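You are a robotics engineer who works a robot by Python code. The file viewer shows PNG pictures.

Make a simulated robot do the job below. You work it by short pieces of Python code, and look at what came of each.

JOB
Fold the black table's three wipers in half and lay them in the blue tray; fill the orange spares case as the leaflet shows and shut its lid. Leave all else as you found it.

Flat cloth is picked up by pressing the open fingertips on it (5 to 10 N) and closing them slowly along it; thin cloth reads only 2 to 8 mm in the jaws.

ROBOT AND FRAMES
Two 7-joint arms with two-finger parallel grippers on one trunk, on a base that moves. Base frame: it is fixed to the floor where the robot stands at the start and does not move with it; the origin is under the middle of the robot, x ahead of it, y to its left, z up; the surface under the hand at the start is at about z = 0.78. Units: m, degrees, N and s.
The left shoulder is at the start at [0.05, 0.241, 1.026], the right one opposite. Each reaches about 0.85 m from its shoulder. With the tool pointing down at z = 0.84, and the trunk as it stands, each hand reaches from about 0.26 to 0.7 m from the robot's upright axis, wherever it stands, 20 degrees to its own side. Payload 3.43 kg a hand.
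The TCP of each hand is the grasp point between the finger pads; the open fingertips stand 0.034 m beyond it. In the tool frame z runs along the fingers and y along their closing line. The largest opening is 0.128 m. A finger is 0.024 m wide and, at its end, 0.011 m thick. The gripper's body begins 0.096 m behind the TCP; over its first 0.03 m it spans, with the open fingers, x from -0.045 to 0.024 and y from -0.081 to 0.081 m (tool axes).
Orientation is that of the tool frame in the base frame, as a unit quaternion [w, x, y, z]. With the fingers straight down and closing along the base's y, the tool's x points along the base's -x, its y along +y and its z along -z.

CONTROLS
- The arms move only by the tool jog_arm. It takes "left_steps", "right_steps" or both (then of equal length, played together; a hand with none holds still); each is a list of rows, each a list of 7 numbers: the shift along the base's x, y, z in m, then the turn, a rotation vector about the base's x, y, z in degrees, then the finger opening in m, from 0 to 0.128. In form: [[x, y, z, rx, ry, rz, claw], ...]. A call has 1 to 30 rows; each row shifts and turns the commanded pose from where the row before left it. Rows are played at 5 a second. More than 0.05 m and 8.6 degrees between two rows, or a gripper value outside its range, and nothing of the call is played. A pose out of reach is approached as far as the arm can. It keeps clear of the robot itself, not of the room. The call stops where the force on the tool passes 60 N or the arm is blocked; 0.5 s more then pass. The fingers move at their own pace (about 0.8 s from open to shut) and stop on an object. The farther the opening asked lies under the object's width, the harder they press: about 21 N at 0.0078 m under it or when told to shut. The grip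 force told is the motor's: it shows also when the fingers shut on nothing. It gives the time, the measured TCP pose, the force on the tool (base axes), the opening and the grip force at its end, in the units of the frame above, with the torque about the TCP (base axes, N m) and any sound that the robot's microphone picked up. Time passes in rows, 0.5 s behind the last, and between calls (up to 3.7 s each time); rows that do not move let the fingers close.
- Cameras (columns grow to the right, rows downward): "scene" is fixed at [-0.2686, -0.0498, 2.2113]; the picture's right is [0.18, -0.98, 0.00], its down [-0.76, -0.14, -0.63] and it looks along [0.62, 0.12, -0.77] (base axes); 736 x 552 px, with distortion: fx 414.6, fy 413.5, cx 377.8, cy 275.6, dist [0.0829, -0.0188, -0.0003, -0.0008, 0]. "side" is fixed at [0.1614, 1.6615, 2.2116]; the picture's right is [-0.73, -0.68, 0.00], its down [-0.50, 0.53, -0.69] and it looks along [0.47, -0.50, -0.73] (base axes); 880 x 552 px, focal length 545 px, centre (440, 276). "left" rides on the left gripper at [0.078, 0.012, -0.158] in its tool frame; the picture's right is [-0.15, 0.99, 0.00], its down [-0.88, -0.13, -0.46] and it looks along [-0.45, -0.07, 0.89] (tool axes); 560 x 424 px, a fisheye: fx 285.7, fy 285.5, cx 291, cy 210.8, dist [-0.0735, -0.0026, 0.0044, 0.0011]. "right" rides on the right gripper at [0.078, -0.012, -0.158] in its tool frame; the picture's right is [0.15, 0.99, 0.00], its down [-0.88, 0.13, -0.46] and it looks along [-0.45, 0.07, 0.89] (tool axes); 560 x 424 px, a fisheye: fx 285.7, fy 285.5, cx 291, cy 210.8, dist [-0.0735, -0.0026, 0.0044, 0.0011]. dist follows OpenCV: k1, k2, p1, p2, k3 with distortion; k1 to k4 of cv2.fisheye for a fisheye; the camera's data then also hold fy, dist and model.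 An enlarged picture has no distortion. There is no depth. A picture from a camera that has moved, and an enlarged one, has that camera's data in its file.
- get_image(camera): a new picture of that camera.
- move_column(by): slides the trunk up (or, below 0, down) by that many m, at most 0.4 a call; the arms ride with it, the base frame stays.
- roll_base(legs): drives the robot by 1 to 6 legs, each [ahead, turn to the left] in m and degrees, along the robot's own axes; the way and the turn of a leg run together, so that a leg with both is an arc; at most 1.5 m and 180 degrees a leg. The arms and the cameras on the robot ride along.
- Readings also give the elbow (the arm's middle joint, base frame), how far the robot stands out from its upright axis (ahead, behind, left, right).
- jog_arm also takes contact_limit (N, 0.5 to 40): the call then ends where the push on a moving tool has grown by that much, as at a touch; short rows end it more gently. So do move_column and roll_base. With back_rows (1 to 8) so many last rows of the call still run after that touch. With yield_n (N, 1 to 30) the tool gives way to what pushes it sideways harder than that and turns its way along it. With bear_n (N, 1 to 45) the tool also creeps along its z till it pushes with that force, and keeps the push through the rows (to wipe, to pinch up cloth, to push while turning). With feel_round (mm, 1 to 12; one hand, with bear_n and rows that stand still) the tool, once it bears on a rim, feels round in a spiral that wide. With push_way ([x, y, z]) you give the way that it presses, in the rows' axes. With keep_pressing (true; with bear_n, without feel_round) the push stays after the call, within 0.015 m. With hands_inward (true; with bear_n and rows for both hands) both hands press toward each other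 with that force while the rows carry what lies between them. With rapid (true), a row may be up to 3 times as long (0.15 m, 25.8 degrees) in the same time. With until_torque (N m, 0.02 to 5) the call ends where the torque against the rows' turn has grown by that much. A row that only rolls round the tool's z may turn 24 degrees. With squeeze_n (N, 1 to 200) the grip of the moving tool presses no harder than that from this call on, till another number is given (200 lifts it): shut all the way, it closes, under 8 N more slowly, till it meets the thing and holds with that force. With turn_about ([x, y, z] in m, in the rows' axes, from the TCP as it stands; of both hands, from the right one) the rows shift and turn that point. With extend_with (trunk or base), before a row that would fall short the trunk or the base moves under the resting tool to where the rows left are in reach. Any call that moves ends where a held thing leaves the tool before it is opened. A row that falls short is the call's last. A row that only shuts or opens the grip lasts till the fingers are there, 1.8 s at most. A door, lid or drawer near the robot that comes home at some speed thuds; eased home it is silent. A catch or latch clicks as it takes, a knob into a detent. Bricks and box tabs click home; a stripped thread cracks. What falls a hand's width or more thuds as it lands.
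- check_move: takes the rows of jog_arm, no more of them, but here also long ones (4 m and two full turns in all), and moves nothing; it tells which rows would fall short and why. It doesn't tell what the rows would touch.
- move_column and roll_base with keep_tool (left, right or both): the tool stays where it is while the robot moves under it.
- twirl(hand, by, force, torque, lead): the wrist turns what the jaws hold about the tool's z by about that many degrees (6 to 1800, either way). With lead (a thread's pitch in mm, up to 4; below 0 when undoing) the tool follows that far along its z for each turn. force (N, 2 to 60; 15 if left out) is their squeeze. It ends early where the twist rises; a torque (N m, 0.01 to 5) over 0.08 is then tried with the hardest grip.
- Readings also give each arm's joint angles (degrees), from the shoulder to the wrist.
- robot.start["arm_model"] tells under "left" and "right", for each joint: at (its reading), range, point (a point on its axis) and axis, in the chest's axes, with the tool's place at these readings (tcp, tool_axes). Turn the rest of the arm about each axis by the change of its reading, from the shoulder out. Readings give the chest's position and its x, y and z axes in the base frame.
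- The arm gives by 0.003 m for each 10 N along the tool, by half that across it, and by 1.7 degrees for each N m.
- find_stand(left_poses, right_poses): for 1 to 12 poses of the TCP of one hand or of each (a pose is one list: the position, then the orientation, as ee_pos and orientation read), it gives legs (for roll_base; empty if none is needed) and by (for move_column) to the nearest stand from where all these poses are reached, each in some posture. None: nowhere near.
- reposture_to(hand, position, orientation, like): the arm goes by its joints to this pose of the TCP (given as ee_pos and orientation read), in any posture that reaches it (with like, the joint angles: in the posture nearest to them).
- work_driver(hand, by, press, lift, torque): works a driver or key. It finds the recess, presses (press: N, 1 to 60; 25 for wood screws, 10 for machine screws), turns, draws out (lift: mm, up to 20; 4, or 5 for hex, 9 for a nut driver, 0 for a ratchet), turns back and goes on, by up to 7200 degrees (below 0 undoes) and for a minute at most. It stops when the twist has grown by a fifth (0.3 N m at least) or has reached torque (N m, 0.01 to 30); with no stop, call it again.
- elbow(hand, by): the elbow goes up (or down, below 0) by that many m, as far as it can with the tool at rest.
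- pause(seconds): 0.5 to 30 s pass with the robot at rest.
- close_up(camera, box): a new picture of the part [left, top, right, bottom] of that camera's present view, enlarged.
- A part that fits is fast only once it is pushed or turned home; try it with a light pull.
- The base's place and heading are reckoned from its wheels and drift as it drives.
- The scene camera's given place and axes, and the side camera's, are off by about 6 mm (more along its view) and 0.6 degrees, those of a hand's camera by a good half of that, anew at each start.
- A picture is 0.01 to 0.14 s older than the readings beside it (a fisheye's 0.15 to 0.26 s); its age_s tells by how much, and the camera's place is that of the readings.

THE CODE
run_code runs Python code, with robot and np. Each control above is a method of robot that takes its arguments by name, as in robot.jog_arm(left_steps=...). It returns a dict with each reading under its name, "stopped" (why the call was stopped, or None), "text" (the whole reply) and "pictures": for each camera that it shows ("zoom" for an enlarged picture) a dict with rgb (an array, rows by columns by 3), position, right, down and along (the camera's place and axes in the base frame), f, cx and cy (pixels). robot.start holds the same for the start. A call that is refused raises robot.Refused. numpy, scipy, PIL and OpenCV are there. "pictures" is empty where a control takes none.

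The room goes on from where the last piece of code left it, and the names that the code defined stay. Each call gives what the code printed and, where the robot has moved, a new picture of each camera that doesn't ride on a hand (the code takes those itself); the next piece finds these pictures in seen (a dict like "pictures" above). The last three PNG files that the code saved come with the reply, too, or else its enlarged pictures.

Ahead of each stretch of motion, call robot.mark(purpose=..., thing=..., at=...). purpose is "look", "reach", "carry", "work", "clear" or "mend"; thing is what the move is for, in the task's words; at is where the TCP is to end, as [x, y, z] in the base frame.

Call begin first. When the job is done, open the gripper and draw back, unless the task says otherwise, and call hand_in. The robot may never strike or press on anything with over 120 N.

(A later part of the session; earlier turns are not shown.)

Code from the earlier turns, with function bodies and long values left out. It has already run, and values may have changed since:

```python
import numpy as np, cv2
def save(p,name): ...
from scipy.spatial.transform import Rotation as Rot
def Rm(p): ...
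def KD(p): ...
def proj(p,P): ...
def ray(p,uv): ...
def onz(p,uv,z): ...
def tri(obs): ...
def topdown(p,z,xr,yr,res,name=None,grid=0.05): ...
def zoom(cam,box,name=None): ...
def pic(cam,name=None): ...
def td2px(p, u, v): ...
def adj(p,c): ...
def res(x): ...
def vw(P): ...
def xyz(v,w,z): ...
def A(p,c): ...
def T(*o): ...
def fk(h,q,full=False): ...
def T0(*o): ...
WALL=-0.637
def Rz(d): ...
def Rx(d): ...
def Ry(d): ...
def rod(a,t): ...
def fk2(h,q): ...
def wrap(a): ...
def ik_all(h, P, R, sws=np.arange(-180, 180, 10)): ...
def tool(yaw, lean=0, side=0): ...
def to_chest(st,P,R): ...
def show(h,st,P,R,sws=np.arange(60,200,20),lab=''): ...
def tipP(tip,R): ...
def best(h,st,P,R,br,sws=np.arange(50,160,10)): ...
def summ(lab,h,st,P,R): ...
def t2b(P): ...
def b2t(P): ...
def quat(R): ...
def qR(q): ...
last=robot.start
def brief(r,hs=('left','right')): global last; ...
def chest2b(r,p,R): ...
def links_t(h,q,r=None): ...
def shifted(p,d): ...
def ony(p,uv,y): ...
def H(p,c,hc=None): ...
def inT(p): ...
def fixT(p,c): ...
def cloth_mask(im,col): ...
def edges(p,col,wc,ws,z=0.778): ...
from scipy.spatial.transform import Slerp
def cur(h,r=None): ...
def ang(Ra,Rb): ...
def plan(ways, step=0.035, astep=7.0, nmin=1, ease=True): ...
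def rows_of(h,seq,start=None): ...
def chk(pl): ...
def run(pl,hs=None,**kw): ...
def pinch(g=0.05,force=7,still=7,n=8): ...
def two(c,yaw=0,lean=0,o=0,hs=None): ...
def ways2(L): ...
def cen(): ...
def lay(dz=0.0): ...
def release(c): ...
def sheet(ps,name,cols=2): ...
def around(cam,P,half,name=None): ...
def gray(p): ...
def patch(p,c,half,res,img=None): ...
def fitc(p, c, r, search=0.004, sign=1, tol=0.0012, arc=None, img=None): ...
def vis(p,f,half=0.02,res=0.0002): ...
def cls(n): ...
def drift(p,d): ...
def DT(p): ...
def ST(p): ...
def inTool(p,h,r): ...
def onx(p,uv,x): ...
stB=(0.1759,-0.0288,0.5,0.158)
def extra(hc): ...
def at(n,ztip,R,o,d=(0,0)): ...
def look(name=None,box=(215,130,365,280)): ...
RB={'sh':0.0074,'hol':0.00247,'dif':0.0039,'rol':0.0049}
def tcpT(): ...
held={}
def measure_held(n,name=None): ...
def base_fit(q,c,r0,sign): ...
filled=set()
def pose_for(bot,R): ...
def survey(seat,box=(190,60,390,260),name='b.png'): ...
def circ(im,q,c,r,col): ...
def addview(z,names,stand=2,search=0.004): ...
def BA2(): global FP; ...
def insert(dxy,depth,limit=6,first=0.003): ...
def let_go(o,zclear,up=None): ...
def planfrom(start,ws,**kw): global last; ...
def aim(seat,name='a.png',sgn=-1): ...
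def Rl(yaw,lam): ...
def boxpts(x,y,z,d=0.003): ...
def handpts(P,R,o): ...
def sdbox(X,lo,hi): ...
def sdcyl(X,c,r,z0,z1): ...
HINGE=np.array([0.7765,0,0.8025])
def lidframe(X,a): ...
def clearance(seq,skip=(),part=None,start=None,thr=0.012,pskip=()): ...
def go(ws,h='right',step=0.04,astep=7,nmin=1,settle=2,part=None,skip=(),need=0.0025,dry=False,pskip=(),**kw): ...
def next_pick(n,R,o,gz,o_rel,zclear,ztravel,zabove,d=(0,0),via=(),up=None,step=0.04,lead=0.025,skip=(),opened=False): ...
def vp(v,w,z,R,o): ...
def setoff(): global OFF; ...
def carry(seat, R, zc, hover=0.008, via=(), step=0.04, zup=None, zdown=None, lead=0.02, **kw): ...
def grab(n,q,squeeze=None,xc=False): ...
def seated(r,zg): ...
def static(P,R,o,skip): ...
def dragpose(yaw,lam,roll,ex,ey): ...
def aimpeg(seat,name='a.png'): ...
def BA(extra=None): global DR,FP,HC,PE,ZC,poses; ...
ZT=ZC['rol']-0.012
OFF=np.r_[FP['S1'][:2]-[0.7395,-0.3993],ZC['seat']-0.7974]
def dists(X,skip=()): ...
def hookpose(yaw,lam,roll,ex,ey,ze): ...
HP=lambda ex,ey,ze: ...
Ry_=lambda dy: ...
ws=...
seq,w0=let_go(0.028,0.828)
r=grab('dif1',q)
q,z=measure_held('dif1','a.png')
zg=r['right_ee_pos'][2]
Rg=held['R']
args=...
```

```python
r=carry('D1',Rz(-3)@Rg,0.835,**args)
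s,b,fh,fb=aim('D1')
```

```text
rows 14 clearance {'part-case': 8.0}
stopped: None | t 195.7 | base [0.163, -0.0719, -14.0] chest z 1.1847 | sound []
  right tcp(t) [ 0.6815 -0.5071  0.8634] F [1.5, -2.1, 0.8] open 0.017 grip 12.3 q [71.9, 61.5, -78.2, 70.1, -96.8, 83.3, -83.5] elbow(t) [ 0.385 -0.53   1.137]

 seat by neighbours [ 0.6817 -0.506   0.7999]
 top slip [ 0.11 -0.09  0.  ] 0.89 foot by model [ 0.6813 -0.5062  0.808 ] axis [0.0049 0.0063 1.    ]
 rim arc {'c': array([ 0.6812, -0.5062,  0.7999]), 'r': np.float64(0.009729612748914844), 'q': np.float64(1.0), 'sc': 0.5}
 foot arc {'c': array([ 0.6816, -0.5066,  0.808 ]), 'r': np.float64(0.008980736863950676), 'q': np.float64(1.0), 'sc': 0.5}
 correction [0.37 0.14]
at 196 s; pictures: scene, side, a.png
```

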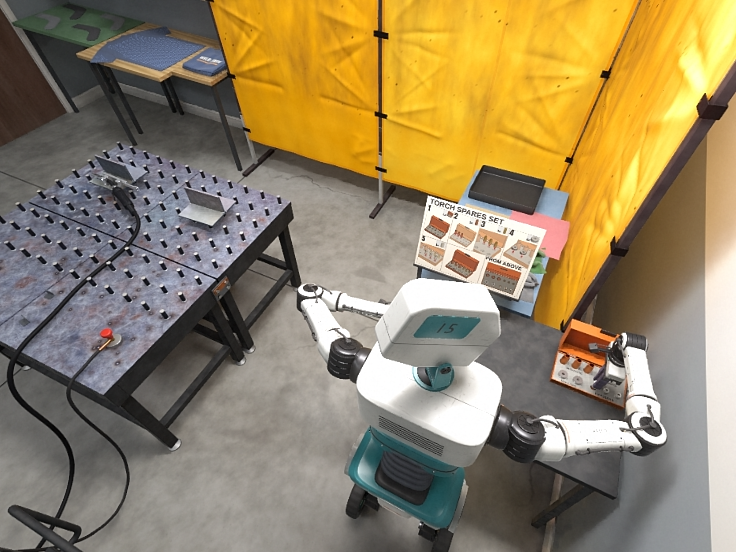

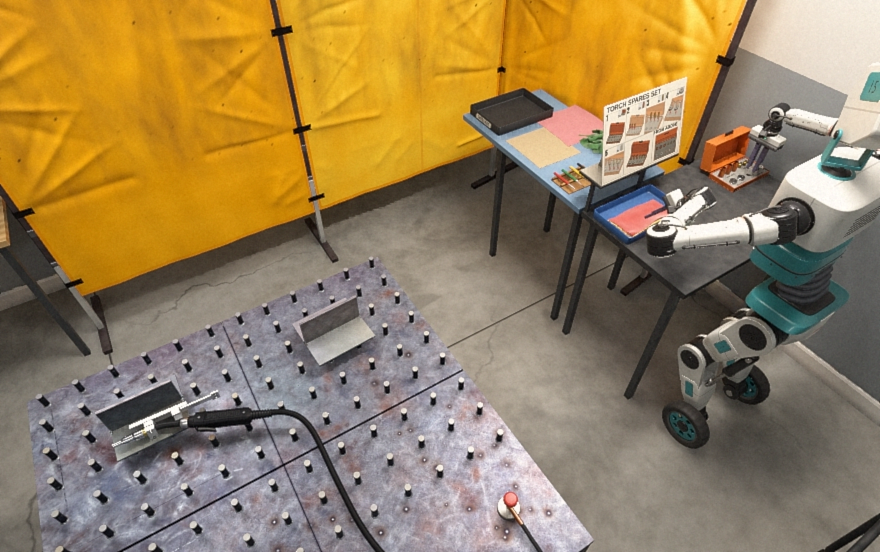

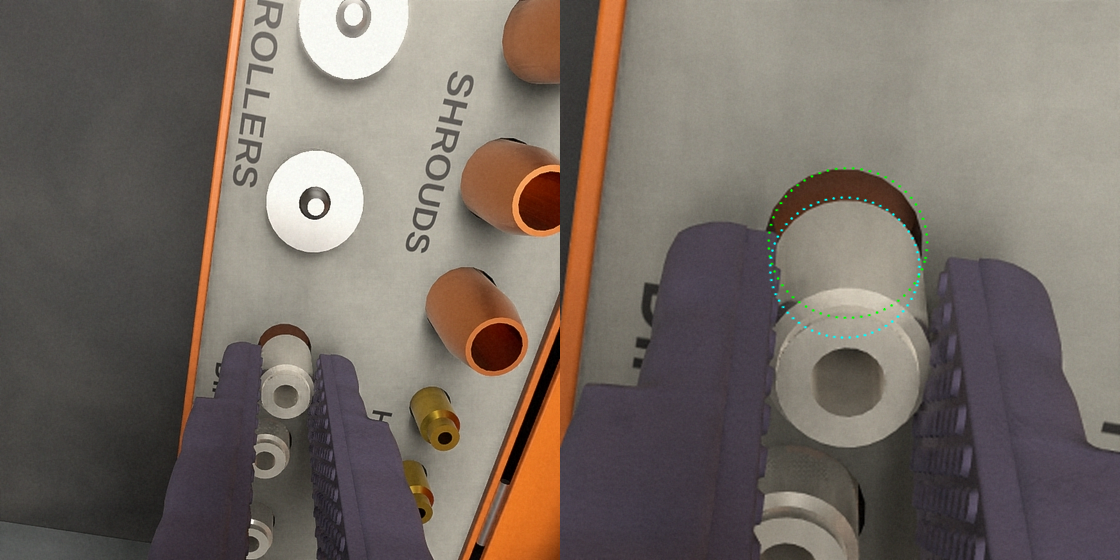

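```python
dxy=(fh['c']-fb['c'])[:2]; print(dxy*1000)
r=insert(dxy,0.0255); seated(r,zg); q,z=look('a.png',(190,60,430,300))
z1=zoom('scene',[410,190,555,305],'b.png')
z2=zoom('side',[595,70,700,190],'c.png')
```

```text
[-0.46    0.3889]
stopped: None | t 197.7 | base [0.163, -0.0719, -14.0] chest z 1.1848 | sound []
  right tcp(t) [ 0.6818 -0.5063  0.8393] F [0.0, 0.7, 4.6] open 0.017 grip 12.0 q [69.4, 60.4, -78.6, 68.4, -97.0, 80.3, -84.0] elbow(t) [ 0.387 -0.527  1.129]
went down 24.1 of 25.5 lateral [0.31 0.8 ]
TCP above its grasp height, mm 4.0
at 198 s; pictures: scene, side, a.png, b.png, c.png
```

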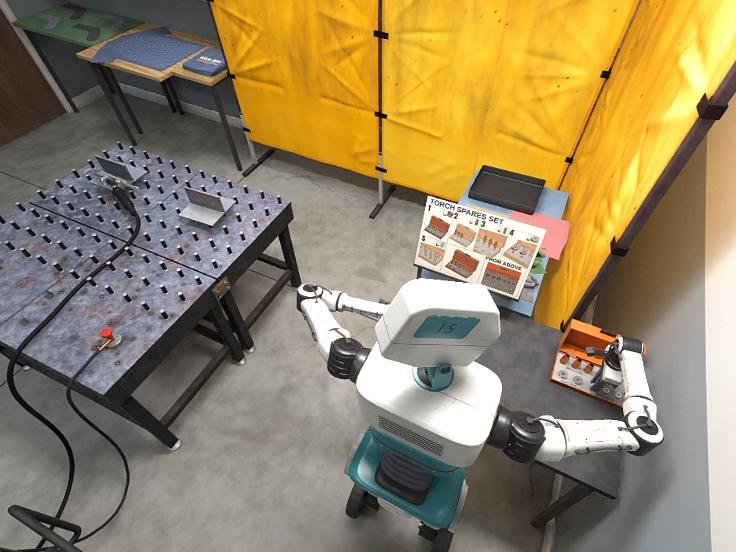

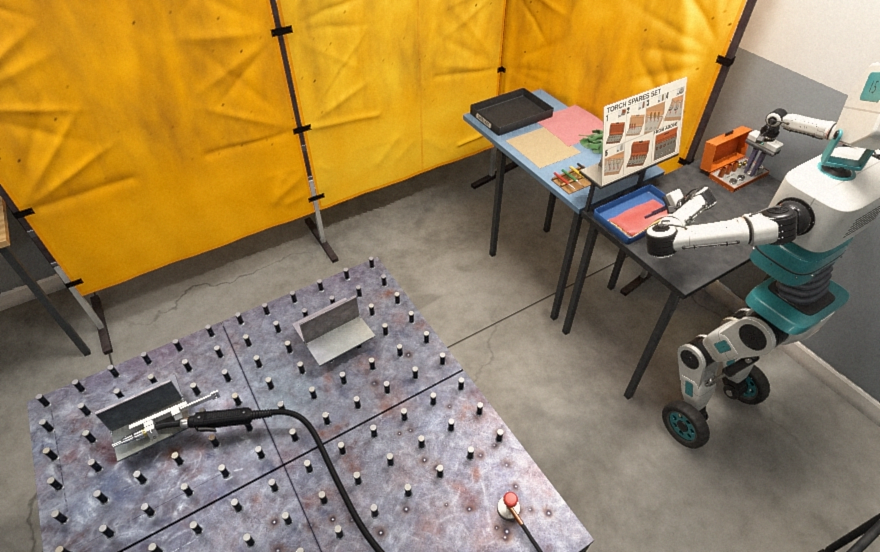

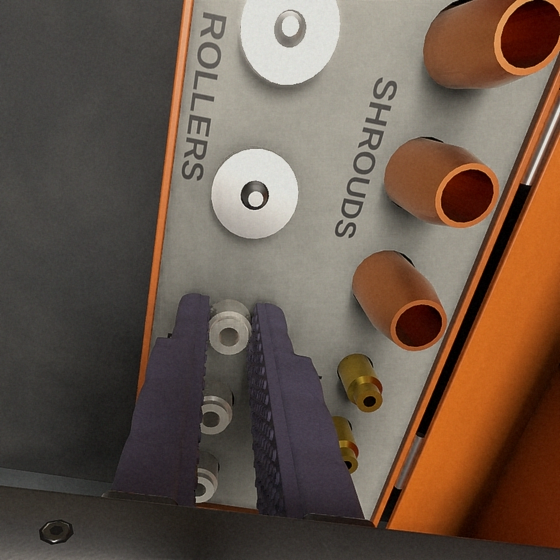

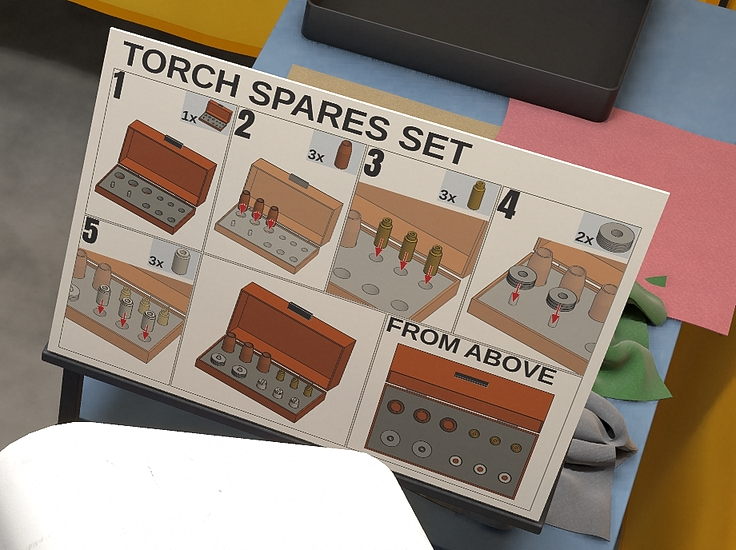

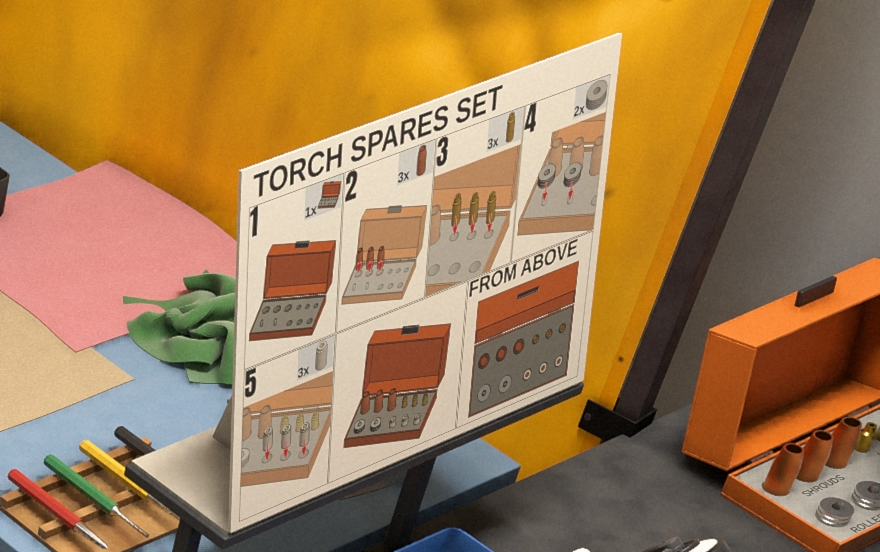

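```python
filled.add('D1')
print(robot.start['text'][:3000])
print(last['text'])
print(HINGE,OFF,WALL,stB)
print([ (j['range']) for j in robot.start['arm_model']['right']['joints']] if 'joints' in robot.start['arm_model']['right'] else robot.start['arm_model']['right'])
```

```text
clock: 0.0
left_ee_pos: [0.4392, -0.03, 1.1036]
left_orientation: [0.0, 0.0, 1.0, 0.0]
left_force: [0.0, 0.0, 0.0]
left_torque: [0.0, 0.0, 0.0]
left_opening: 0.128
left_finger_force: 0.1
left_joint angles: [144.8, -8.7, -125.1, 50.7, -24.0, 100.3, -132.9]
left_elbow: [0.234, 0.178, 1.268]
right_ee_pos: [0.3347, -0.3825, 1.0151]
right_orientation: [0.0, 0.001, 1.0, 0.0]
right_force: [0.0, 0.0, 0.0]
right_torque: [0.0, 0.0, 0.0]
right_opening: 0.128
right_finger_force: 0.1
right_joint angles: [-2.2, 117.5, 27.5, 108.4, -55.3, 102.1, -150.3]
right_elbow: [0.073, -0.512, 1.177]
trunk travel left (down, up): [-0.198, 0.203]
robot x, y, heading: [-0.0019, -0.0026, -0.2]
stands out: [0.49, 0.28, 0.3, 0.58]
chest position: [-0.0, -0.0, 1.0263]
chest axes: [[1.0, 0.0, 0.0], [0.0, 1.0, 0.0], [0.0, 0.0, 1.0]]
clock: 197.7
left_ee_pos: [0.6423, 0.0036, 0.8954]
left_orientation: [0.247, 0.75, 0.582, 0.192]
left_force: [1.6, -0.2, -0.6]
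left_torque: [0.03, 0.03, -0.14]
left_opening: 0.0295
left_finger_force: 0.2
left_joint angles: [64.6, 53.8, -85.3, 132.7, 32.2, -81.9, -8.5]
left_elbow: [0.503, 0.339, 1.101]
right_ee_pos: [0.5333, -0.6609, 0.8393]
right_orientation: [0.0, 0.78, 0.625, -0.001]
right_force: [0.0, 0.7, 4.6]
right_torque: [-0.38, 0.07, -0.01]
right_opening: 0.017
right_finger_force: 12.0
right_joint angles: [69.4, 60.4, -78.6, 68.4, -97.0, 80.3, -84.0]
right_elbow: [0.2431, -0.6069, 1.129]
right joints allow a turn about the tool's z of: [250.0, -80.0]
trunk travel left (down, up): [-0.356, 0.045]
robot x, y, heading: [0.163, -0.0719, -14.0]
stands out: [0.57, 0.28, 0.54, 0.56]
chest position: [0.1614, -0.0697, 1.1848]
chest axes: [[0.9695, -0.2451, 0.0002], [0.2451, 0.9695, -0.0002], [-0.0002, 0.0002, 1.0]]
[0.7765 0.     0.8025] [-0.0002  0.0032  0.0025] -0.637 (0.1759, -0.0288, 0.5, 0.158)
{'at': [-2.16, 117.49, 27.48, 108.44, -55.31, 102.11, -150.34], 'range': [[-66.0, 170.0], [-23.0, 147.0], [-147.0, 147.0], [2.0, 144.0], [-164.0, 164.0], [-115.0, 115.0], [-172.0, 172.0]], 'point': [[0.05, -0.1767, 0.0], [0.05, -0.2411, 0.0], [0.0516, -0.3236, 0.0429], [0.0734, -0.5119, 0.1505], [0.1611, -0.481, 0.1819], [0.3345, -0.3826, 0.2248], [0.3345, -0.3825, 0.1698]], 'axis': [[0.0, -1.0, 0.0], [-0.9993, 0.0, 0.0376], [0.0174, -0.8871, 0.4613], [-0.4315, 0.4096, 0.8038], [0.8501, 0.4827, 0.2105], [-0.4937, 0.8696, 0.0], [0.0007, 0.0003, -1.0]], 'slides': [False, False, False, False, False, False, False], 'tcp': [0.3347, -0.3825, -0.0112], 'tool_axes': [[-1.0, 0.0013, -0.0007], [0.0013, 1.0, 0.0003], [0.0007, 0.0003, -1.0]]}
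at 198 s; pictures: none, as the robot has not moved
```

```python
def fkT(q,st=stB,h='right'):
    P,R,pts,ax=fk2(h,q); Rb=Rz(st[2]); o=np.array([st[0],st[1],1.0263+st[3]])
    return Rb@P+o,Rb@R,np.array(pts)@Rb.T+o,np.array(ax)@Rb.T
qn=np.array(last['right_joint angles']); P,R,pts,ax=fkT(qn); print(P,cur('right')[0],pts[3],ang(R,cur('right')[1]))
def dls(q,poses,st=stB,W=np.ones(7),sub=4):
    q=np.array(q,float); out=[]
    P0,R0,_,_=fkT(q,st)
    for Pn,Rn in poses:
        S=Slerp([0,1],Rot.from_matrix([R0,Rn]))
        for t in np.linspace(0,1,sub+1)[1:]:
            Pt=P0+(Pn-P0)*t; Rt=S(t).as_matrix()
            for it in range(3):
                P,R,pts,ax=fkT(q,st); J=np.r_[np.cross(ax,P-pts).T,ax.T]*W
                e=np.r_[Pt-P,Rot.from_matrix(Rt@R.T).as_rotvec()]
                q+=np.degrees(W*(J.T@np.linalg.solve(J@J.T+1e-6*np.eye(6),e)))
        P0,R0=Pn,Rn; out.append((q.copy(),fkT(q,st)[2][3]))
    return out
qs=[[76.5,23.3,-86.5,49.0,-106.2,70.1,-141.4],[75.5,61.7,-85.5,74.7,-107.5,82.9,-76.4],[73.0,60.7,-86.0,73.1,-108.0,79.9,-76.2],[75.0,11.4,-83.9,55.0,-103.8,83.8,-51.2],[71.9,61.5,-78.2,70.1,-96.8,83.3,-83.5],[69.4,60.4,-78.6,68.4,-97.0,80.3,-84.0]]
for a,b in zip(qs[:-1],qs[1:]):
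    Pb,Rb_,pb,_=fkT(b); o=dls(a,[(Pb,Rb_)],sub=30)[-1]; print(o[0].round(1),b,o[1].round(3),pb[3].round(3))
```

```text
[ 0.6855 -0.5064  0.8386] [ 0.6818 -0.5063  0.8393] [ 0.3909 -0.528   1.1281] 0.1884917211813534
[  74.8   61.7  -84.5   74.7 -107.9   83.2  -76.5] [75.5, 61.7, -85.5, 74.7, -107.5, 82.9, -76.4] [ 0.39  -0.532  1.143] [ 0.39  -0.532  1.145]
[  73.2   60.7  -86.2   73.1 -107.9   79.8  -76.2] [73.0, 60.7, -86.0, 73.1, -108.0, 79.9, -76.2] [ 0.392 -0.529  1.137] [ 0.392 -0.529  1.136]
[  74.7   11.4  -83.3   55.  -104.3   84.1  -51.3] [75.0, 11.4, -83.9, 55.0, -103.8, 83.8, -51.2] [ 0.526 -0.309  1.105] [ 0.526 -0.309  1.107]
[ 72.9  61.6 -79.8  70.1 -96.1  82.8 -83.4] [71.9, 61.5, -78.2, 70.1, -96.8, 83.3, -83.5] [ 0.389 -0.531  1.139] [ 0.389 -0.531  1.137]
[ 69.5  60.4 -78.8  68.4 -96.9  80.2 -84. ] [69.4, 60.4, -78.6, 68.4, -97.0, 80.3, -84.0] [ 0.391 -0.528  1.128] [ 0.391 -0.528  1.128]
at 198 s; pictures: none, as the robot has not moved
```

```python
HG=np.array([0.7765,0,0.805]); WT=-0.488
def lidaxes(a):
    a=np.radians(a); return np.array([-np.cos(a),0,np.sin(a)]),np.array([np.sin(a),0,np.cos(a)])
def lidpt(a,e1,e2,w=WT):
    u,v=lidaxes(a); return HG+e1*u+e2*v+[0,w,0]
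def lidpose(a,lam,o=0.0,e1=0.137,e2=0.0295,beyond=0.004,yaw=0,side=0):
    R=tool(yaw,lam,side); return (lidpt(a,e1,e2)+(beyond-0.034)*R[:,2],R,o)
def sim(lam0,lam1,yaw=0,side=0,q0=None,verbose=True,st=stB):
    g=lidpose(101,lam0,yaw=yaw,side=side)
    if q0 is None:
        ws=[vp(0.682,-0.506,0.83,Rl(-88,0),0.03),vp(0.70,-0.50,0.90,tool(-60 if yaw==0 else -120,5),0.06),vp(0.77,-0.49,0.965,tool(-15 if yaw==0 else -165,15),0.08),(g[0]+[-0.005,0,0.02],g[1],0.08),g]
        pl=plan({'right':ws})['right']; o=dls(qn,[(p,r) for p,r,_ in pl]); 
        if verbose: print('approach elbow w',np.array([e[1][1] for e in o]).round(3)[::2],o[-1][0].round())
        q0=o[-1][0]
    th=np.linspace(101,0,11); lam=np.linspace(lam0,lam1,11)
    o=dls(q0,[lidpose(a,l,yaw=yaw,side=side)[:2] for a,l in zip(th,lam)],st)
    print(lam0,lam1,yaw,side,'elbow w',np.array([e[1][1] for e in o]).round(3),'end q',o[-1][0].round(),'E',o[-1][1].round(3),'max q6',max(e[0][5] for e in o).round())
    return o
for l0,l1 in [(18,0),(18,18),(18,40),(18,60)]: sim(l0,l1)
g=lidpose(101,20); 
for sw,q_,m,E in best('right',stB,g[0],g[1],1,sws=np.arange(20,181,20)):
    print('sw',sw,q_.round(),round(m),E.round(3)); sim(20,50,q0=q_)
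```

```text
approach elbow w [-0.533 -0.538 -0.54  -0.54  -0.538 -0.533 -0.524 -0.494 -0.486] [  83.   48.  -75.   52. -101.   77. -176.]
18 0 0 0 elbow w [-0.486 -0.5   -0.513 -0.525 -0.534 -0.542 -0.548 -0.552 -0.555 -0.555 -0.553] end q [  71.   70.  -81.   86.  -96.   81. -164.] E [ 0.35  -0.553  1.148] max q6 87.0
approach elbow w [-0.533 -0.538 -0.54  -0.54  -0.538 -0.533 -0.524 -0.494 -0.486] [  83.   48.  -75.   52. -101.   77. -176.]
18 18 0 0 elbow w [-0.486 -0.507 -0.524 -0.539 -0.55  -0.559 -0.566 -0.571 -0.574 -0.575 -0.575] end q [  66.   84.  -82.  104. -104.   59. -156.] E [ 0.28  -0.575  1.165] max q6 79.0
approach elbow w [-0.533 -0.538 -0.54  -0.54  -0.538 -0.533 -0.524 -0.494 -0.486] [  83.   48.  -75.   52. -101.   77. -176.]
18 40 0 0 elbow w [-0.486 -0.514 -0.536 -0.552 -0.564 -0.573 -0.577 -0.58  -0.58  -0.58  -0.58 ] end q [  60.   95.  -91.  116. -138.   28. -129.] E [ 0.224 -0.58   1.188] max q6 77.0
approach elbow w [-0.533 -0.538 -0.54  -0.54  -0.538 -0.533 -0.524 -0.494 -0.486] [  83.   48.  -75.   52. -101.   77. -176.]
18 60 0 0 elbow w [-0.486 -0.52  -0.544 -0.561 -0.573 -0.578 -0.58  -0.58  -0.579 -0.579 -0.58 ] end q [  77.   96. -125.  116. -222.   27.  -54.] E [ 0.213 -0.58   1.177] max q6 77.0
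sw 160 [  60.   30.   -6.   56. -153.   97.  169.] 3 [ 0.472 -0.42   1.066]
20 50 0 0 elbow w [-0.42  -0.433 -0.442 -0.448 -0.45  -0.448 -0.439 -0.425 -0.407 -0.386 -0.366] end q [ -12.   16.   36.  118. -138.   69.  157.] E [ 0.185 -0.366  0.892] max q6 102.0
at 198 s; pictures: none, as the robot has not moved
```

```python
for l0,l1 in [(18,0),(18,18),(18,40)]: sim(l0,l1,yaw=-180)
g=lidpose(101,20,yaw=-180); 
for sw,q_,m,E in best('right',stB,g[0],g[1],1,sws=np.arange(40,161,10)):
    print('sw',sw,q_.round(),round(m),E.round(3)); sim(20,45,yaw=-180,q0=q_)
P,R,_=cur('right')
for sw,q_,m,E in best('right',stB,P,R,1,sws=np.arange(80,161,10)): print('here sw',sw,q_.round(),round(m),E.round(3))
```

```text
approach elbow w [-0.533 -0.538 -0.54  -0.54  -0.538 -0.533 -0.524 -0.493 -0.485] [  81.   48.  -71.   52. -104.   79.    3.]
18 0 -180 0 elbow w [-0.485 -0.499 -0.512 -0.523 -0.533 -0.541 -0.547 -0.552 -0.554 -0.554 -0.552] end q [ 68.  70. -76.  86. -97.  83.  16.] E [ 0.349 -0.552  1.141] max q6 88.0
approach elbow w [-0.533 -0.538 -0.54  -0.54  -0.538 -0.533 -0.524 -0.493 -0.485] [  81.   48.  -71.   52. -104.   79.    3.]
18 18 -180 0 elbow w [-0.485 -0.506 -0.523 -0.538 -0.549 -0.559 -0.566 -0.57  -0.573 -0.575 -0.575] end q [  62.   84.  -77.  104. -104.   59.   24.] E [ 0.28  -0.575  1.163] max q6 81.0
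approach elbow w [-0.533 -0.538 -0.54  -0.54  -0.538 -0.533 -0.524 -0.493 -0.485] [  81.   48.  -71.   52. -104.   79.    3.]
18 40 -180 0 elbow w [-0.485 -0.513 -0.534 -0.551 -0.564 -0.572 -0.577 -0.58  -0.58  -0.58  -0.58 ] end q [  55.   95.  -87.  116. -138.   28.   52.] E [ 0.225 -0.58   1.189] max q6 79.0
sw 50 [ 114.   43. -143.   56.  -53.   52.   -1.] 4 [ 0.452 -0.47   1.265]
20 45 -180 0 elbow w [-0.469 -0.492 -0.511 -0.527 -0.541 -0.553 -0.565 -0.571 -0.573 -0.576 -0.579] end q [ 193.   82. -232.  117. -166.   22.   82.] E [ 0.237 -0.579  1.213] max q6 52.0
sw 60 [ 109.   46. -131.   56.  -64.   56.    2.] 16 [ 0.447 -0.481  1.247]
20 45 -180 0 elbow w [-0.481 -0.506 -0.527 -0.546 -0.561 -0.573 -0.579 -0.579 -0.575 -0.57  -0.565] end q [ 133.  110. -156.  117. -137.   35.   34.] E [ 0.172 -0.565  1.105] max q6 56.0
sw 70 [ 104.   49. -118.   56.  -74.   61.    4.] 29 [ 0.443 -0.49   1.227]
20 45 -180 0 elbow w [-0.49  -0.516 -0.537 -0.554 -0.566 -0.575 -0.579 -0.58  -0.579 -0.578 -0.577] end q [ 112.  101. -142.  117. -145.   28.   50.] E [ 0.195 -0.577  1.153] max q6 61.0
sw 80 [  97.   51. -104.   56.  -83.   65.    6.] 43 [ 0.441 -0.495  1.206]
20 45 -180 0 elbow w [-0.495 -0.521 -0.541 -0.557 -0.568 -0.575 -0.579 -0.58  -0.58  -0.579 -0.579] end q [  94.   98. -127.  117. -150.   26.   58.] E [ 0.206 -0.579  1.171] max q6 65.0
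sw 90 [ 90.  51. -90.  56. -92.  70.   6.] 45 [ 0.44  -0.497  1.184]
20 45 -180 0 elbow w [-0.496 -0.523 -0.543 -0.558 -0.568 -0.575 -0.579 -0.58  -0.58  -0.58  -0.58 ] end q [  77.   97. -112.  117. -153.   24.   63.] E [ 0.213 -0.58   1.181] max q6 70.0
sw 100 [  83.   51.  -75.   56. -101.   75.    5.] 40 [ 0.441 -0.495  1.162]
20 45 -180 0 elbow w [-0.495 -0.521 -0.542 -0.557 -0.568 -0.575 -0.579 -0.58  -0.58  -0.58  -0.58 ] end q [  62.   96.  -97.  117. -156.   24.   67.] E [ 0.218 -0.58   1.188] max q6 75.0
sw 110 [  76.   49.  -62.   56. -109.   79.    4.] 36 [ 0.443 -0.49   1.141]
20 45 -180 0 elbow w [-0.489 -0.516 -0.537 -0.554 -0.567 -0.575 -0.579 -0.58  -0.58  -0.58  -0.58 ] end q [  47.   96.  -83.  117. -158.   23.   71.] E [ 0.223 -0.58   1.195] max q6 79.0
sw 120 [  70.   46.  -49.   56. -118.   84.    2.] 31 [ 0.447 -0.481  1.121]
20 45 -180 0 elbow w [-0.481 -0.507 -0.529 -0.548 -0.563 -0.574 -0.579 -0.58  -0.579 -0.579 -0.58 ] end q [  31.   96.  -69.  117. -161.   22.   75.] E [ 0.228 -0.58   1.202] max q6 84.0
sw 130 [  66.   43.  -37.   56. -126.   88.   -0.] 27 [ 0.452 -0.469  1.103]
20 45 -180 0 elbow w [-0.469 -0.494 -0.516 -0.535 -0.552 -0.568 -0.578 -0.578 -0.576 -0.577 -0.579] end q [  16.   97.  -55.  117. -165.   22.   81.] E [ 0.235 -0.579  1.21 ] max q6 88.0
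sw 140 [  63.   39.  -26.   56. -135.   91.   -4.] 24 [ 0.458 -0.455  1.088]
20 45 -180 0 elbow w [-0.455 -0.477 -0.495 -0.512 -0.526 -0.536 -0.538 -0.531 -0.518 -0.502 -0.486] end q [ -24.   43.   25.  117. -134.   57.    3.] E [ 0.155 -0.486  0.974] max q6 93.0
sw 150 [  61.   35.  -16.   56. -144.   95.   -7.] 20 [ 0.465 -0.439  1.075]
20 45 -180 0 elbow w [-0.439 -0.456 -0.47  -0.482 -0.49  -0.493 -0.489 -0.48  -0.465 -0.448 -0.43 ] end q [ -16.   29.   30.  117. -137.   68.   -9.] E [ 0.173 -0.43   0.924] max q6 98.0
sw 160 [  60.   30.   -6.   56. -153.   97.  -11.] 11 [ 0.472 -0.42   1.066]
20 45 -180 0 elbow w [-0.42  -0.432 -0.442 -0.448 -0.451 -0.45  -0.444 -0.433 -0.418 -0.4   -0.382] end q [  -9.   19.   34.  117. -141.   76.  -19.] E [ 0.2   -0.382  0.896] max q6 103.0
here sw 80 [ 81.  61. -97.  70. -89.  75. -83.] 40 [ 0.393 -0.531  1.155]
here sw 90 [ 69.  61. -78.  70. -97.  80. -83.] 35 [ 0.387 -0.53   1.129]
here sw 100 [  58.   59.  -61.   70. -105.   86.  -84.] 29 [ 0.383 -0.526  1.102]
here sw 110 [  50.   56.  -45.   70. -113.   91.  -86.] 24 [ 0.382 -0.517  1.076]
here sw 120 [  44.   51.  -32.   70. -122.   97.  -89.] 18 [ 0.382 -0.504  1.051]
here sw 130 [  40.   46.  -21.   70. -130.  101.  -92.] 14 [ 0.385 -0.488  1.029]
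here sw 140 [  38.   41.  -11.   70. -139.  105.  -97.] 10 [ 0.391 -0.469  1.01 ]
here sw 150 [  37.   35.   -3.   70. -149.  109. -102.] 6 [ 0.398 -0.447  0.995]
here sw 160 [  37.   30.    6.   70. -159.  111. -107.] 4 [ 0.408 -0.424  0.983]
at 198 s; pictures: none, as the robot has not moved
```

```python
LAM0=15
g=lidpose(101,LAM0,o=0.078,yaw=-180); print(g[0], g[0]+0.034*g[1][:,2])
hov=(g[0]-0.028*g[1][:,2],g[1],0.078)
seq,w0=let_go(0.028,0.828)
ws=[w0,vp(0.694,-0.503,0.885,tool(-108,3),0.04),vp(0.742,-0.495,0.948,tool(-150,10),0.065),hov]
pl=go(ws,dry=True,need=-1)
o=dls(qn,[(p,r) for p,r,_ in pl['right']]); print(np.array([e[1][1] for e in o]).round(3),o[-1][0].round(),o[-1][1])
for sw,q_,m,E in best('right',stB,hov[0],hov[1],1,sws=np.arange(130,171,10)):
    th=np.linspace(101,0,11); lam=np.linspace(LAM0,57,11)
    oo=dls(q_,[lidpose(a,l,yaw=-180)[:2] for a,l in zip(th,lam)])
    print(sw,q_.round(),E.round(3),'| w',np.array([e[1][1] for e in oo]).round(3),'end',oo[-1][0].round(),oo[-1][1].round(3),'maxq6',max(e[0][5] for e in oo).round())
```

```text
[ 0.8238 -0.488   0.9628] [ 0.8326 -0.488   0.93  ]
rows 16 clearance {'finger-D1': -0.5, 'finger-case': 5.3}
[-0.533 -0.536 -0.538 -0.538 -0.538 -0.538 -0.537 -0.535 -0.533 -0.529 -0.525 -0.518 -0.508 -0.495 -0.483 -0.477] [  85.   46.  -71.   49. -103.   85.    2.] [ 0.4586 -0.4774  1.1722]
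130 [  74.   40.  -41.   49. -125.   94.   -2.] [ 0.469 -0.459  1.132] | w [-0.452 -0.488 -0.515 -0.538 -0.559 -0.575 -0.579 -0.577 -0.577 -0.579 -0.58 ] end [  35.   96.  -83.  117. -216.   26.  124.] [ 0.227 -0.58   1.194] maxq6 90.0
140 [  71.   37.  -30.   49. -135.   97.   -5.] [ 0.475 -0.447  1.119] | w [-0.441 -0.472 -0.496 -0.516 -0.534 -0.545 -0.542 -0.526 -0.505 -0.483 -0.465] end [ -32.   37.   26.  117. -133.   38.   -3.] [ 0.117 -0.465  0.97 ] maxq6 95.0
150 [  69.   33.  -20.   49. -144.  100.   -8.] [ 0.481 -0.433  1.108] | w [-0.428 -0.452 -0.471 -0.485 -0.494 -0.496 -0.487 -0.469 -0.446 -0.422 -0.401] end [ -23.   23.   32.  117. -131.   50.  -19.] [ 0.135 -0.401  0.918] maxq6 99.0
160 [  68.   30.  -10.   49. -154.  102.  -12.] [ 0.488 -0.417  1.1  ] | w [-0.413 -0.431 -0.443 -0.451 -0.453 -0.449 -0.438 -0.419 -0.396 -0.371 -0.349] end [ -15.   12.   38.  117. -133.   60.  -30.] [ 0.165 -0.349  0.89 ] maxq6 103.0
at 198 s; pictures: scene, side
```

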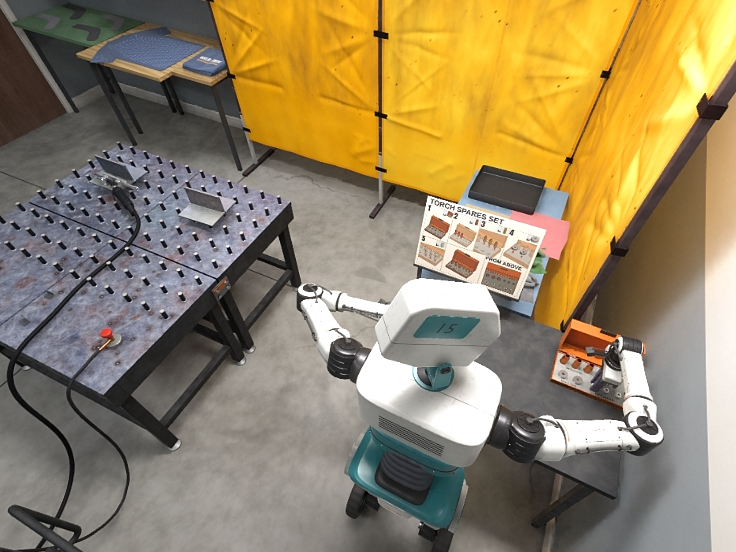

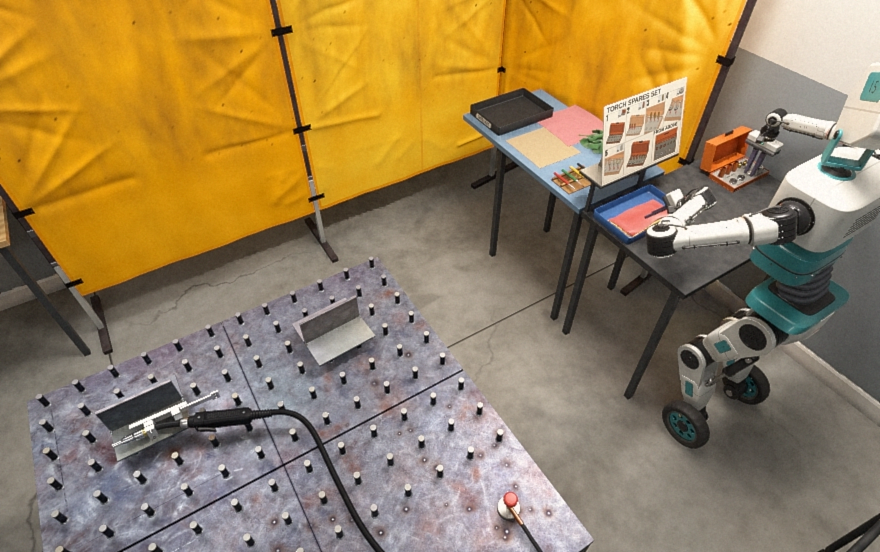

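```python
seq,w0=let_go(0.028,0.828)
run({'right':seq[:1]})
ws[0]=w0
robot.mark(purpose='reach',thing='lid of the orange spares case',at=list(map(float,t2b(g[0]))))
r=go(ws[:3],need=0.0015)
pA=pic('right','a.png'); qA,zA=look('b.png',(130,10,450,330))
```

```text
stopped: None | t 198.4 | base [0.163, -0.0719, -14.0] chest z 1.1847 | sound []
  right tcp(t) [ 0.6817 -0.5061  0.8391] F [0.4, 0.6, 2.6] open 0.028 grip 0.1 q [69.4, 60.4, -78.7, 68.5, -97.0, 80.3, -83.9] elbow(t) [ 0.387 -0.527  1.129]
rows 12 clearance {'finger-case': 4.0, 'finger-D1': 5.1}
stopped: None | t 202.1 | base [0.163, -0.0719, -14.0] chest z 1.1845 | sound []
  right tcp(t) [ 0.7361 -0.4949  0.9806] F [-0.4, -1.6, 1.6] open 0.064 grip 0.0 q [83.1, 59.8, -73.3, 70.1, -98.5, 88.8, -20.9] elbow(t) [ 0.398 -0.525  1.169]
at 202 s; pictures: scene, side, a.png, b.png
```

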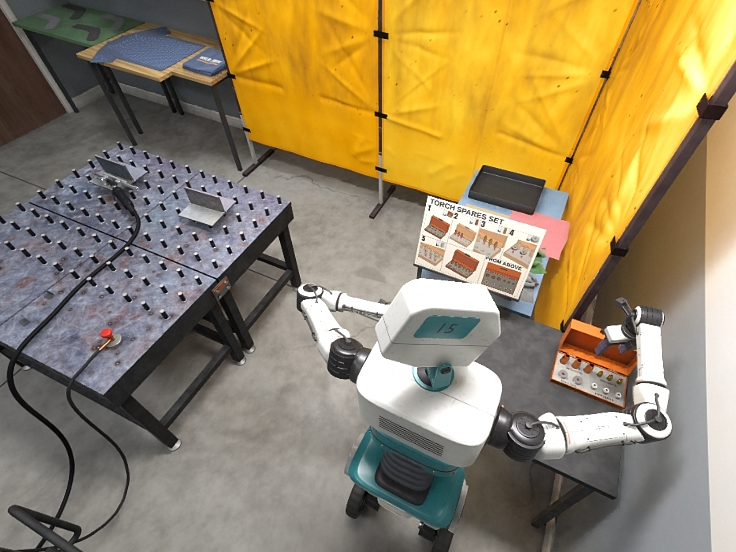

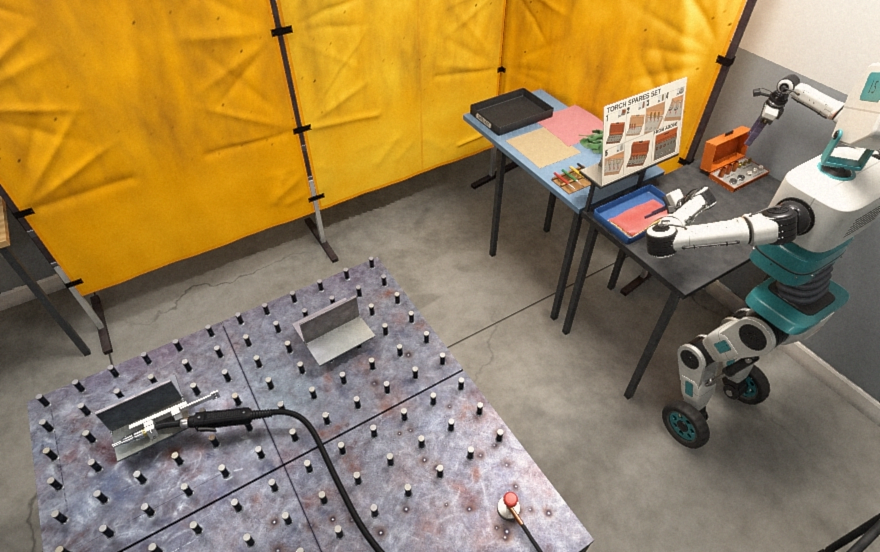

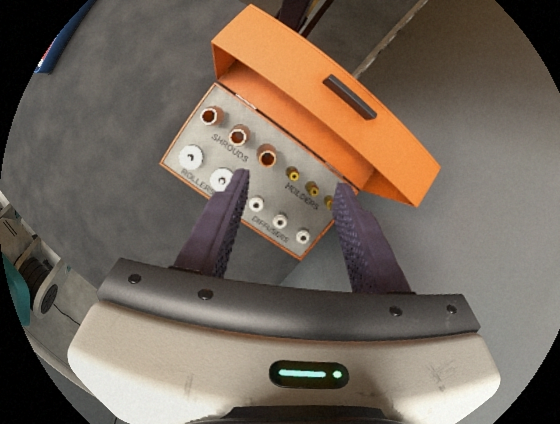

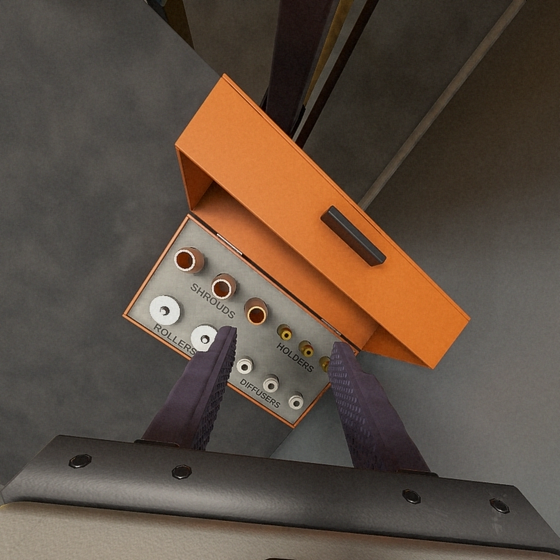

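```python
qA1,zA1=look(None,(305,55,395,145)); qA2,zA2=look(None,(190,0,300,110)); qA3,zA3=look(None,(350,120,460,230)); qA4,zA4=look('c.png',(150,70,370,280))
def wire(im,q,a,HGx=None,col=(0,255,0),tab=(0.126,0.141,0.025,0.034,-0.515,-0.46),wl=(-0.608,-0.3705)):
    def seg(p,p2,c):
        u=proj(q,np.linspace(p,p2,25))
        for x,y in u:
            if 0<=x<im.shape[1] and 0<=y<im.shape[0]: cv2.circle(im,(int(round(x)),int(round(y))),1,c,-1)
    def box(e10,e11,e20,e21,w0,w1,c):
        C=[lidpt(a,x,y,w_) for x in (e10,e11) for y in (e20,e21) for w_ in (w0,w1)]
        for i in range(8):
            for b_ in (1,2,4):
                if not i&b_: seg(C[i],C[i|b_],c)
    box(0.001,0.126,0,0.05,*wl,col); box(*tab,(0,255,255))
ims=[]
for q_,z_ in ((qA1,zA1),(qA2,zA2),(qA3,zA3)):
    im=z_['rgb'].copy(); wire(im,q_,101); ims.append(im)
sheet(ims,'a.png'); sheet([zA1,zA2,zA3],'b.png')
```

```text
at 202 s; pictures: c.png, a.png, b.png
```

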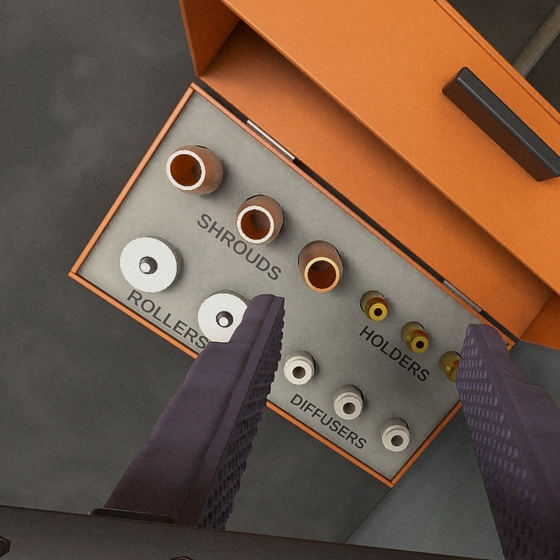

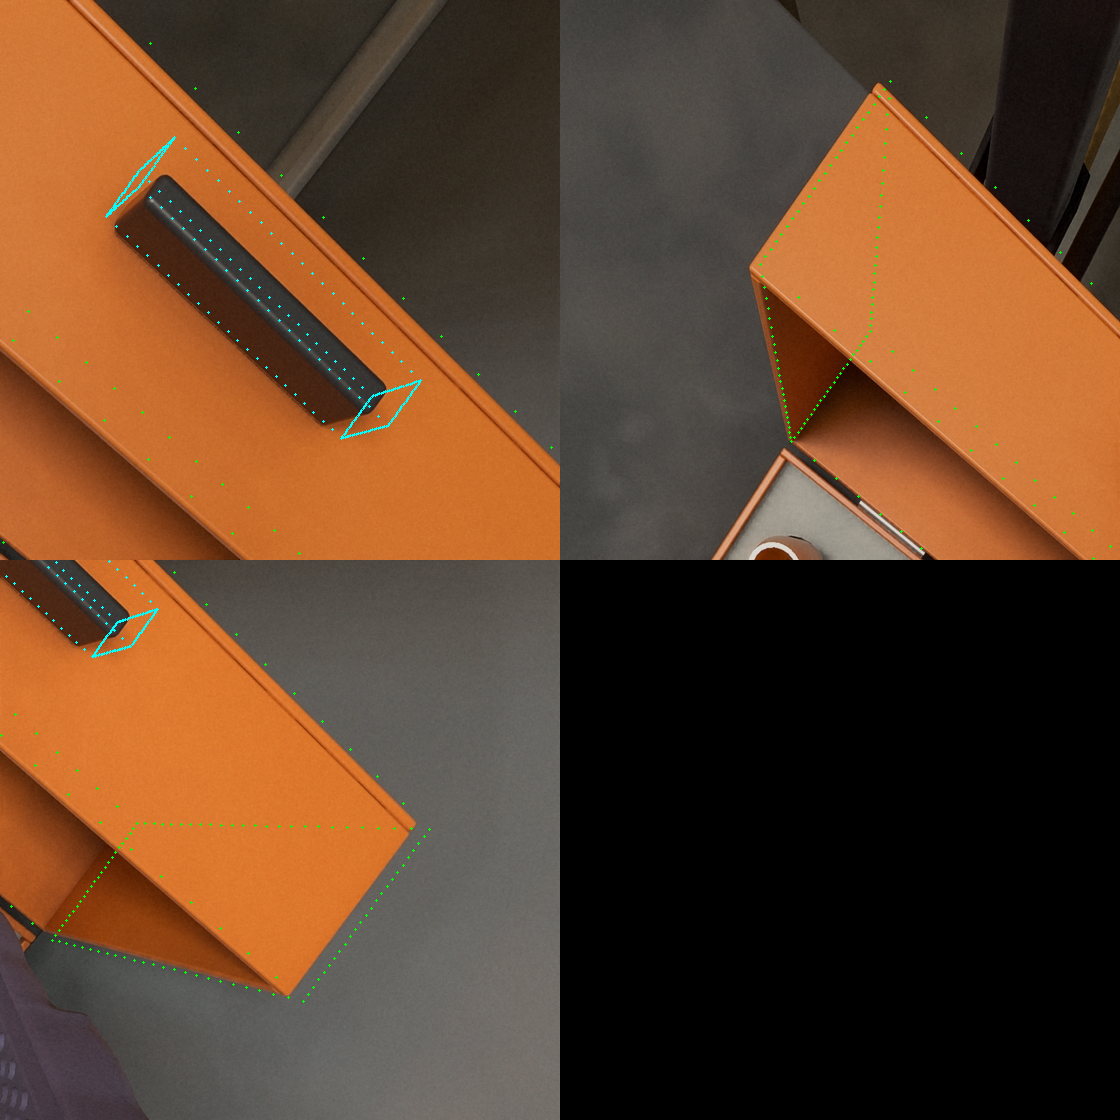

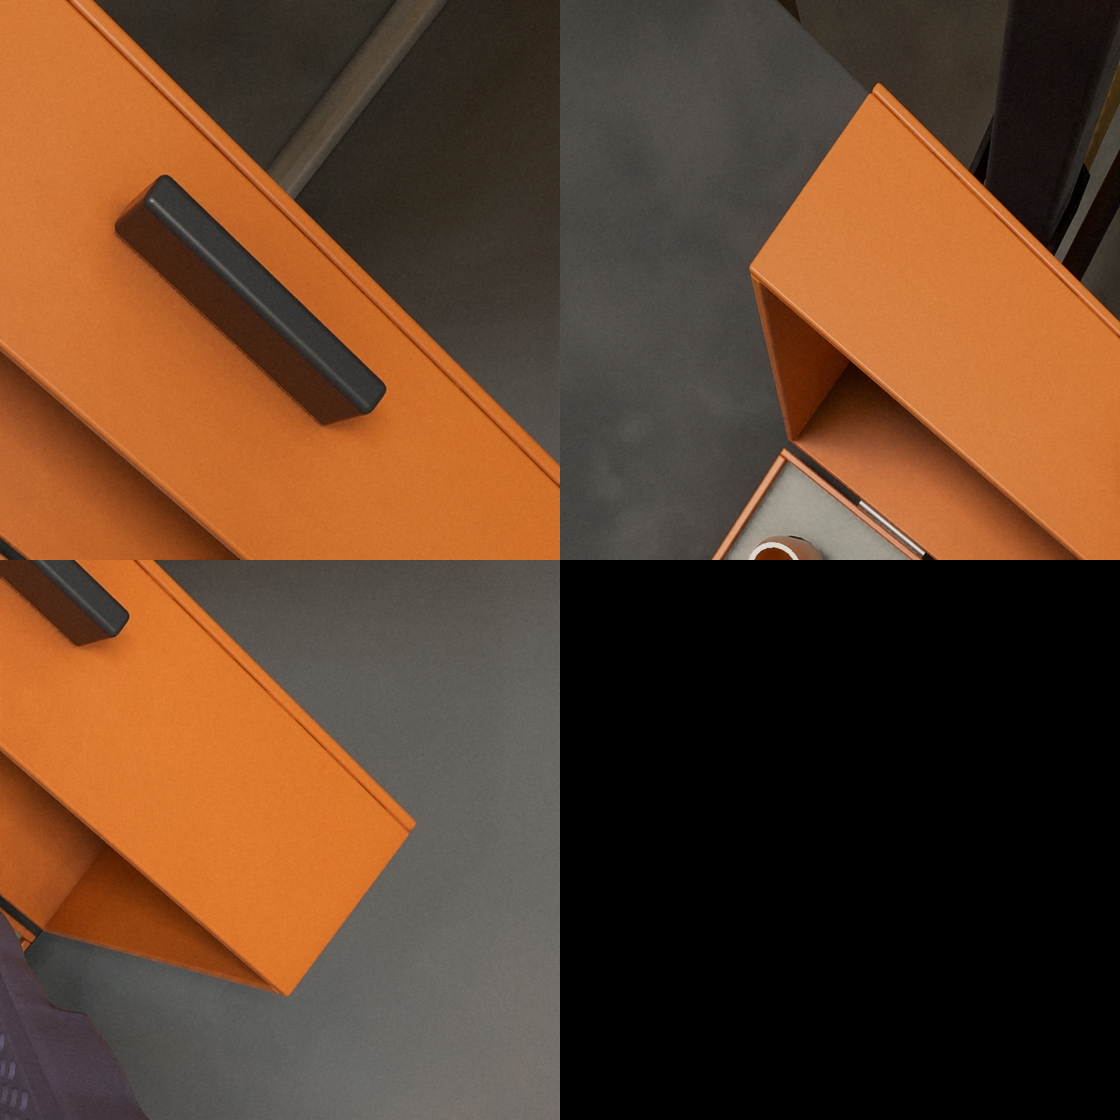

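```python
hov=(hov[0]+[-0.002,0.001,0],hov[1],0.074)
r=go([hov],step=0.03,astep=6)
pB=pic('right','c.png')
def zoom_at(X,hw=45):
    u,v=proj(inT(H(pB,'R')),X)[0]; return look(None,(u-hw,v-hw,u+hw,v+hw))
qB1,zB1=zoom_at(lidpt(101,0.134,0.028),50); qB2,zB2=zoom_at(lidpt(101,0.126,0.02,-0.385),55); qB3,zB3=zoom_at(lidpt(101,0.126,0.02,-0.59),55)
sheet([zB1,zB2,zB3],'b.png')
```

```text
rows 8 clearance {}
stopped: None | t 204.2 | base [0.163, -0.0719, -14.0] chest z 1.1845 | sound []
  right tcp(t) [ 0.8144 -0.4875  0.9902] F [-1.2, 0.9, 0.4] open 0.0722 grip 0.0 q [85.8, 45.9, -72.0, 48.7, -102.7, 84.1, 1.9] elbow(t) [ 0.456 -0.476  1.174]
at 204 s; pictures: scene, side, c.png, b.png
```

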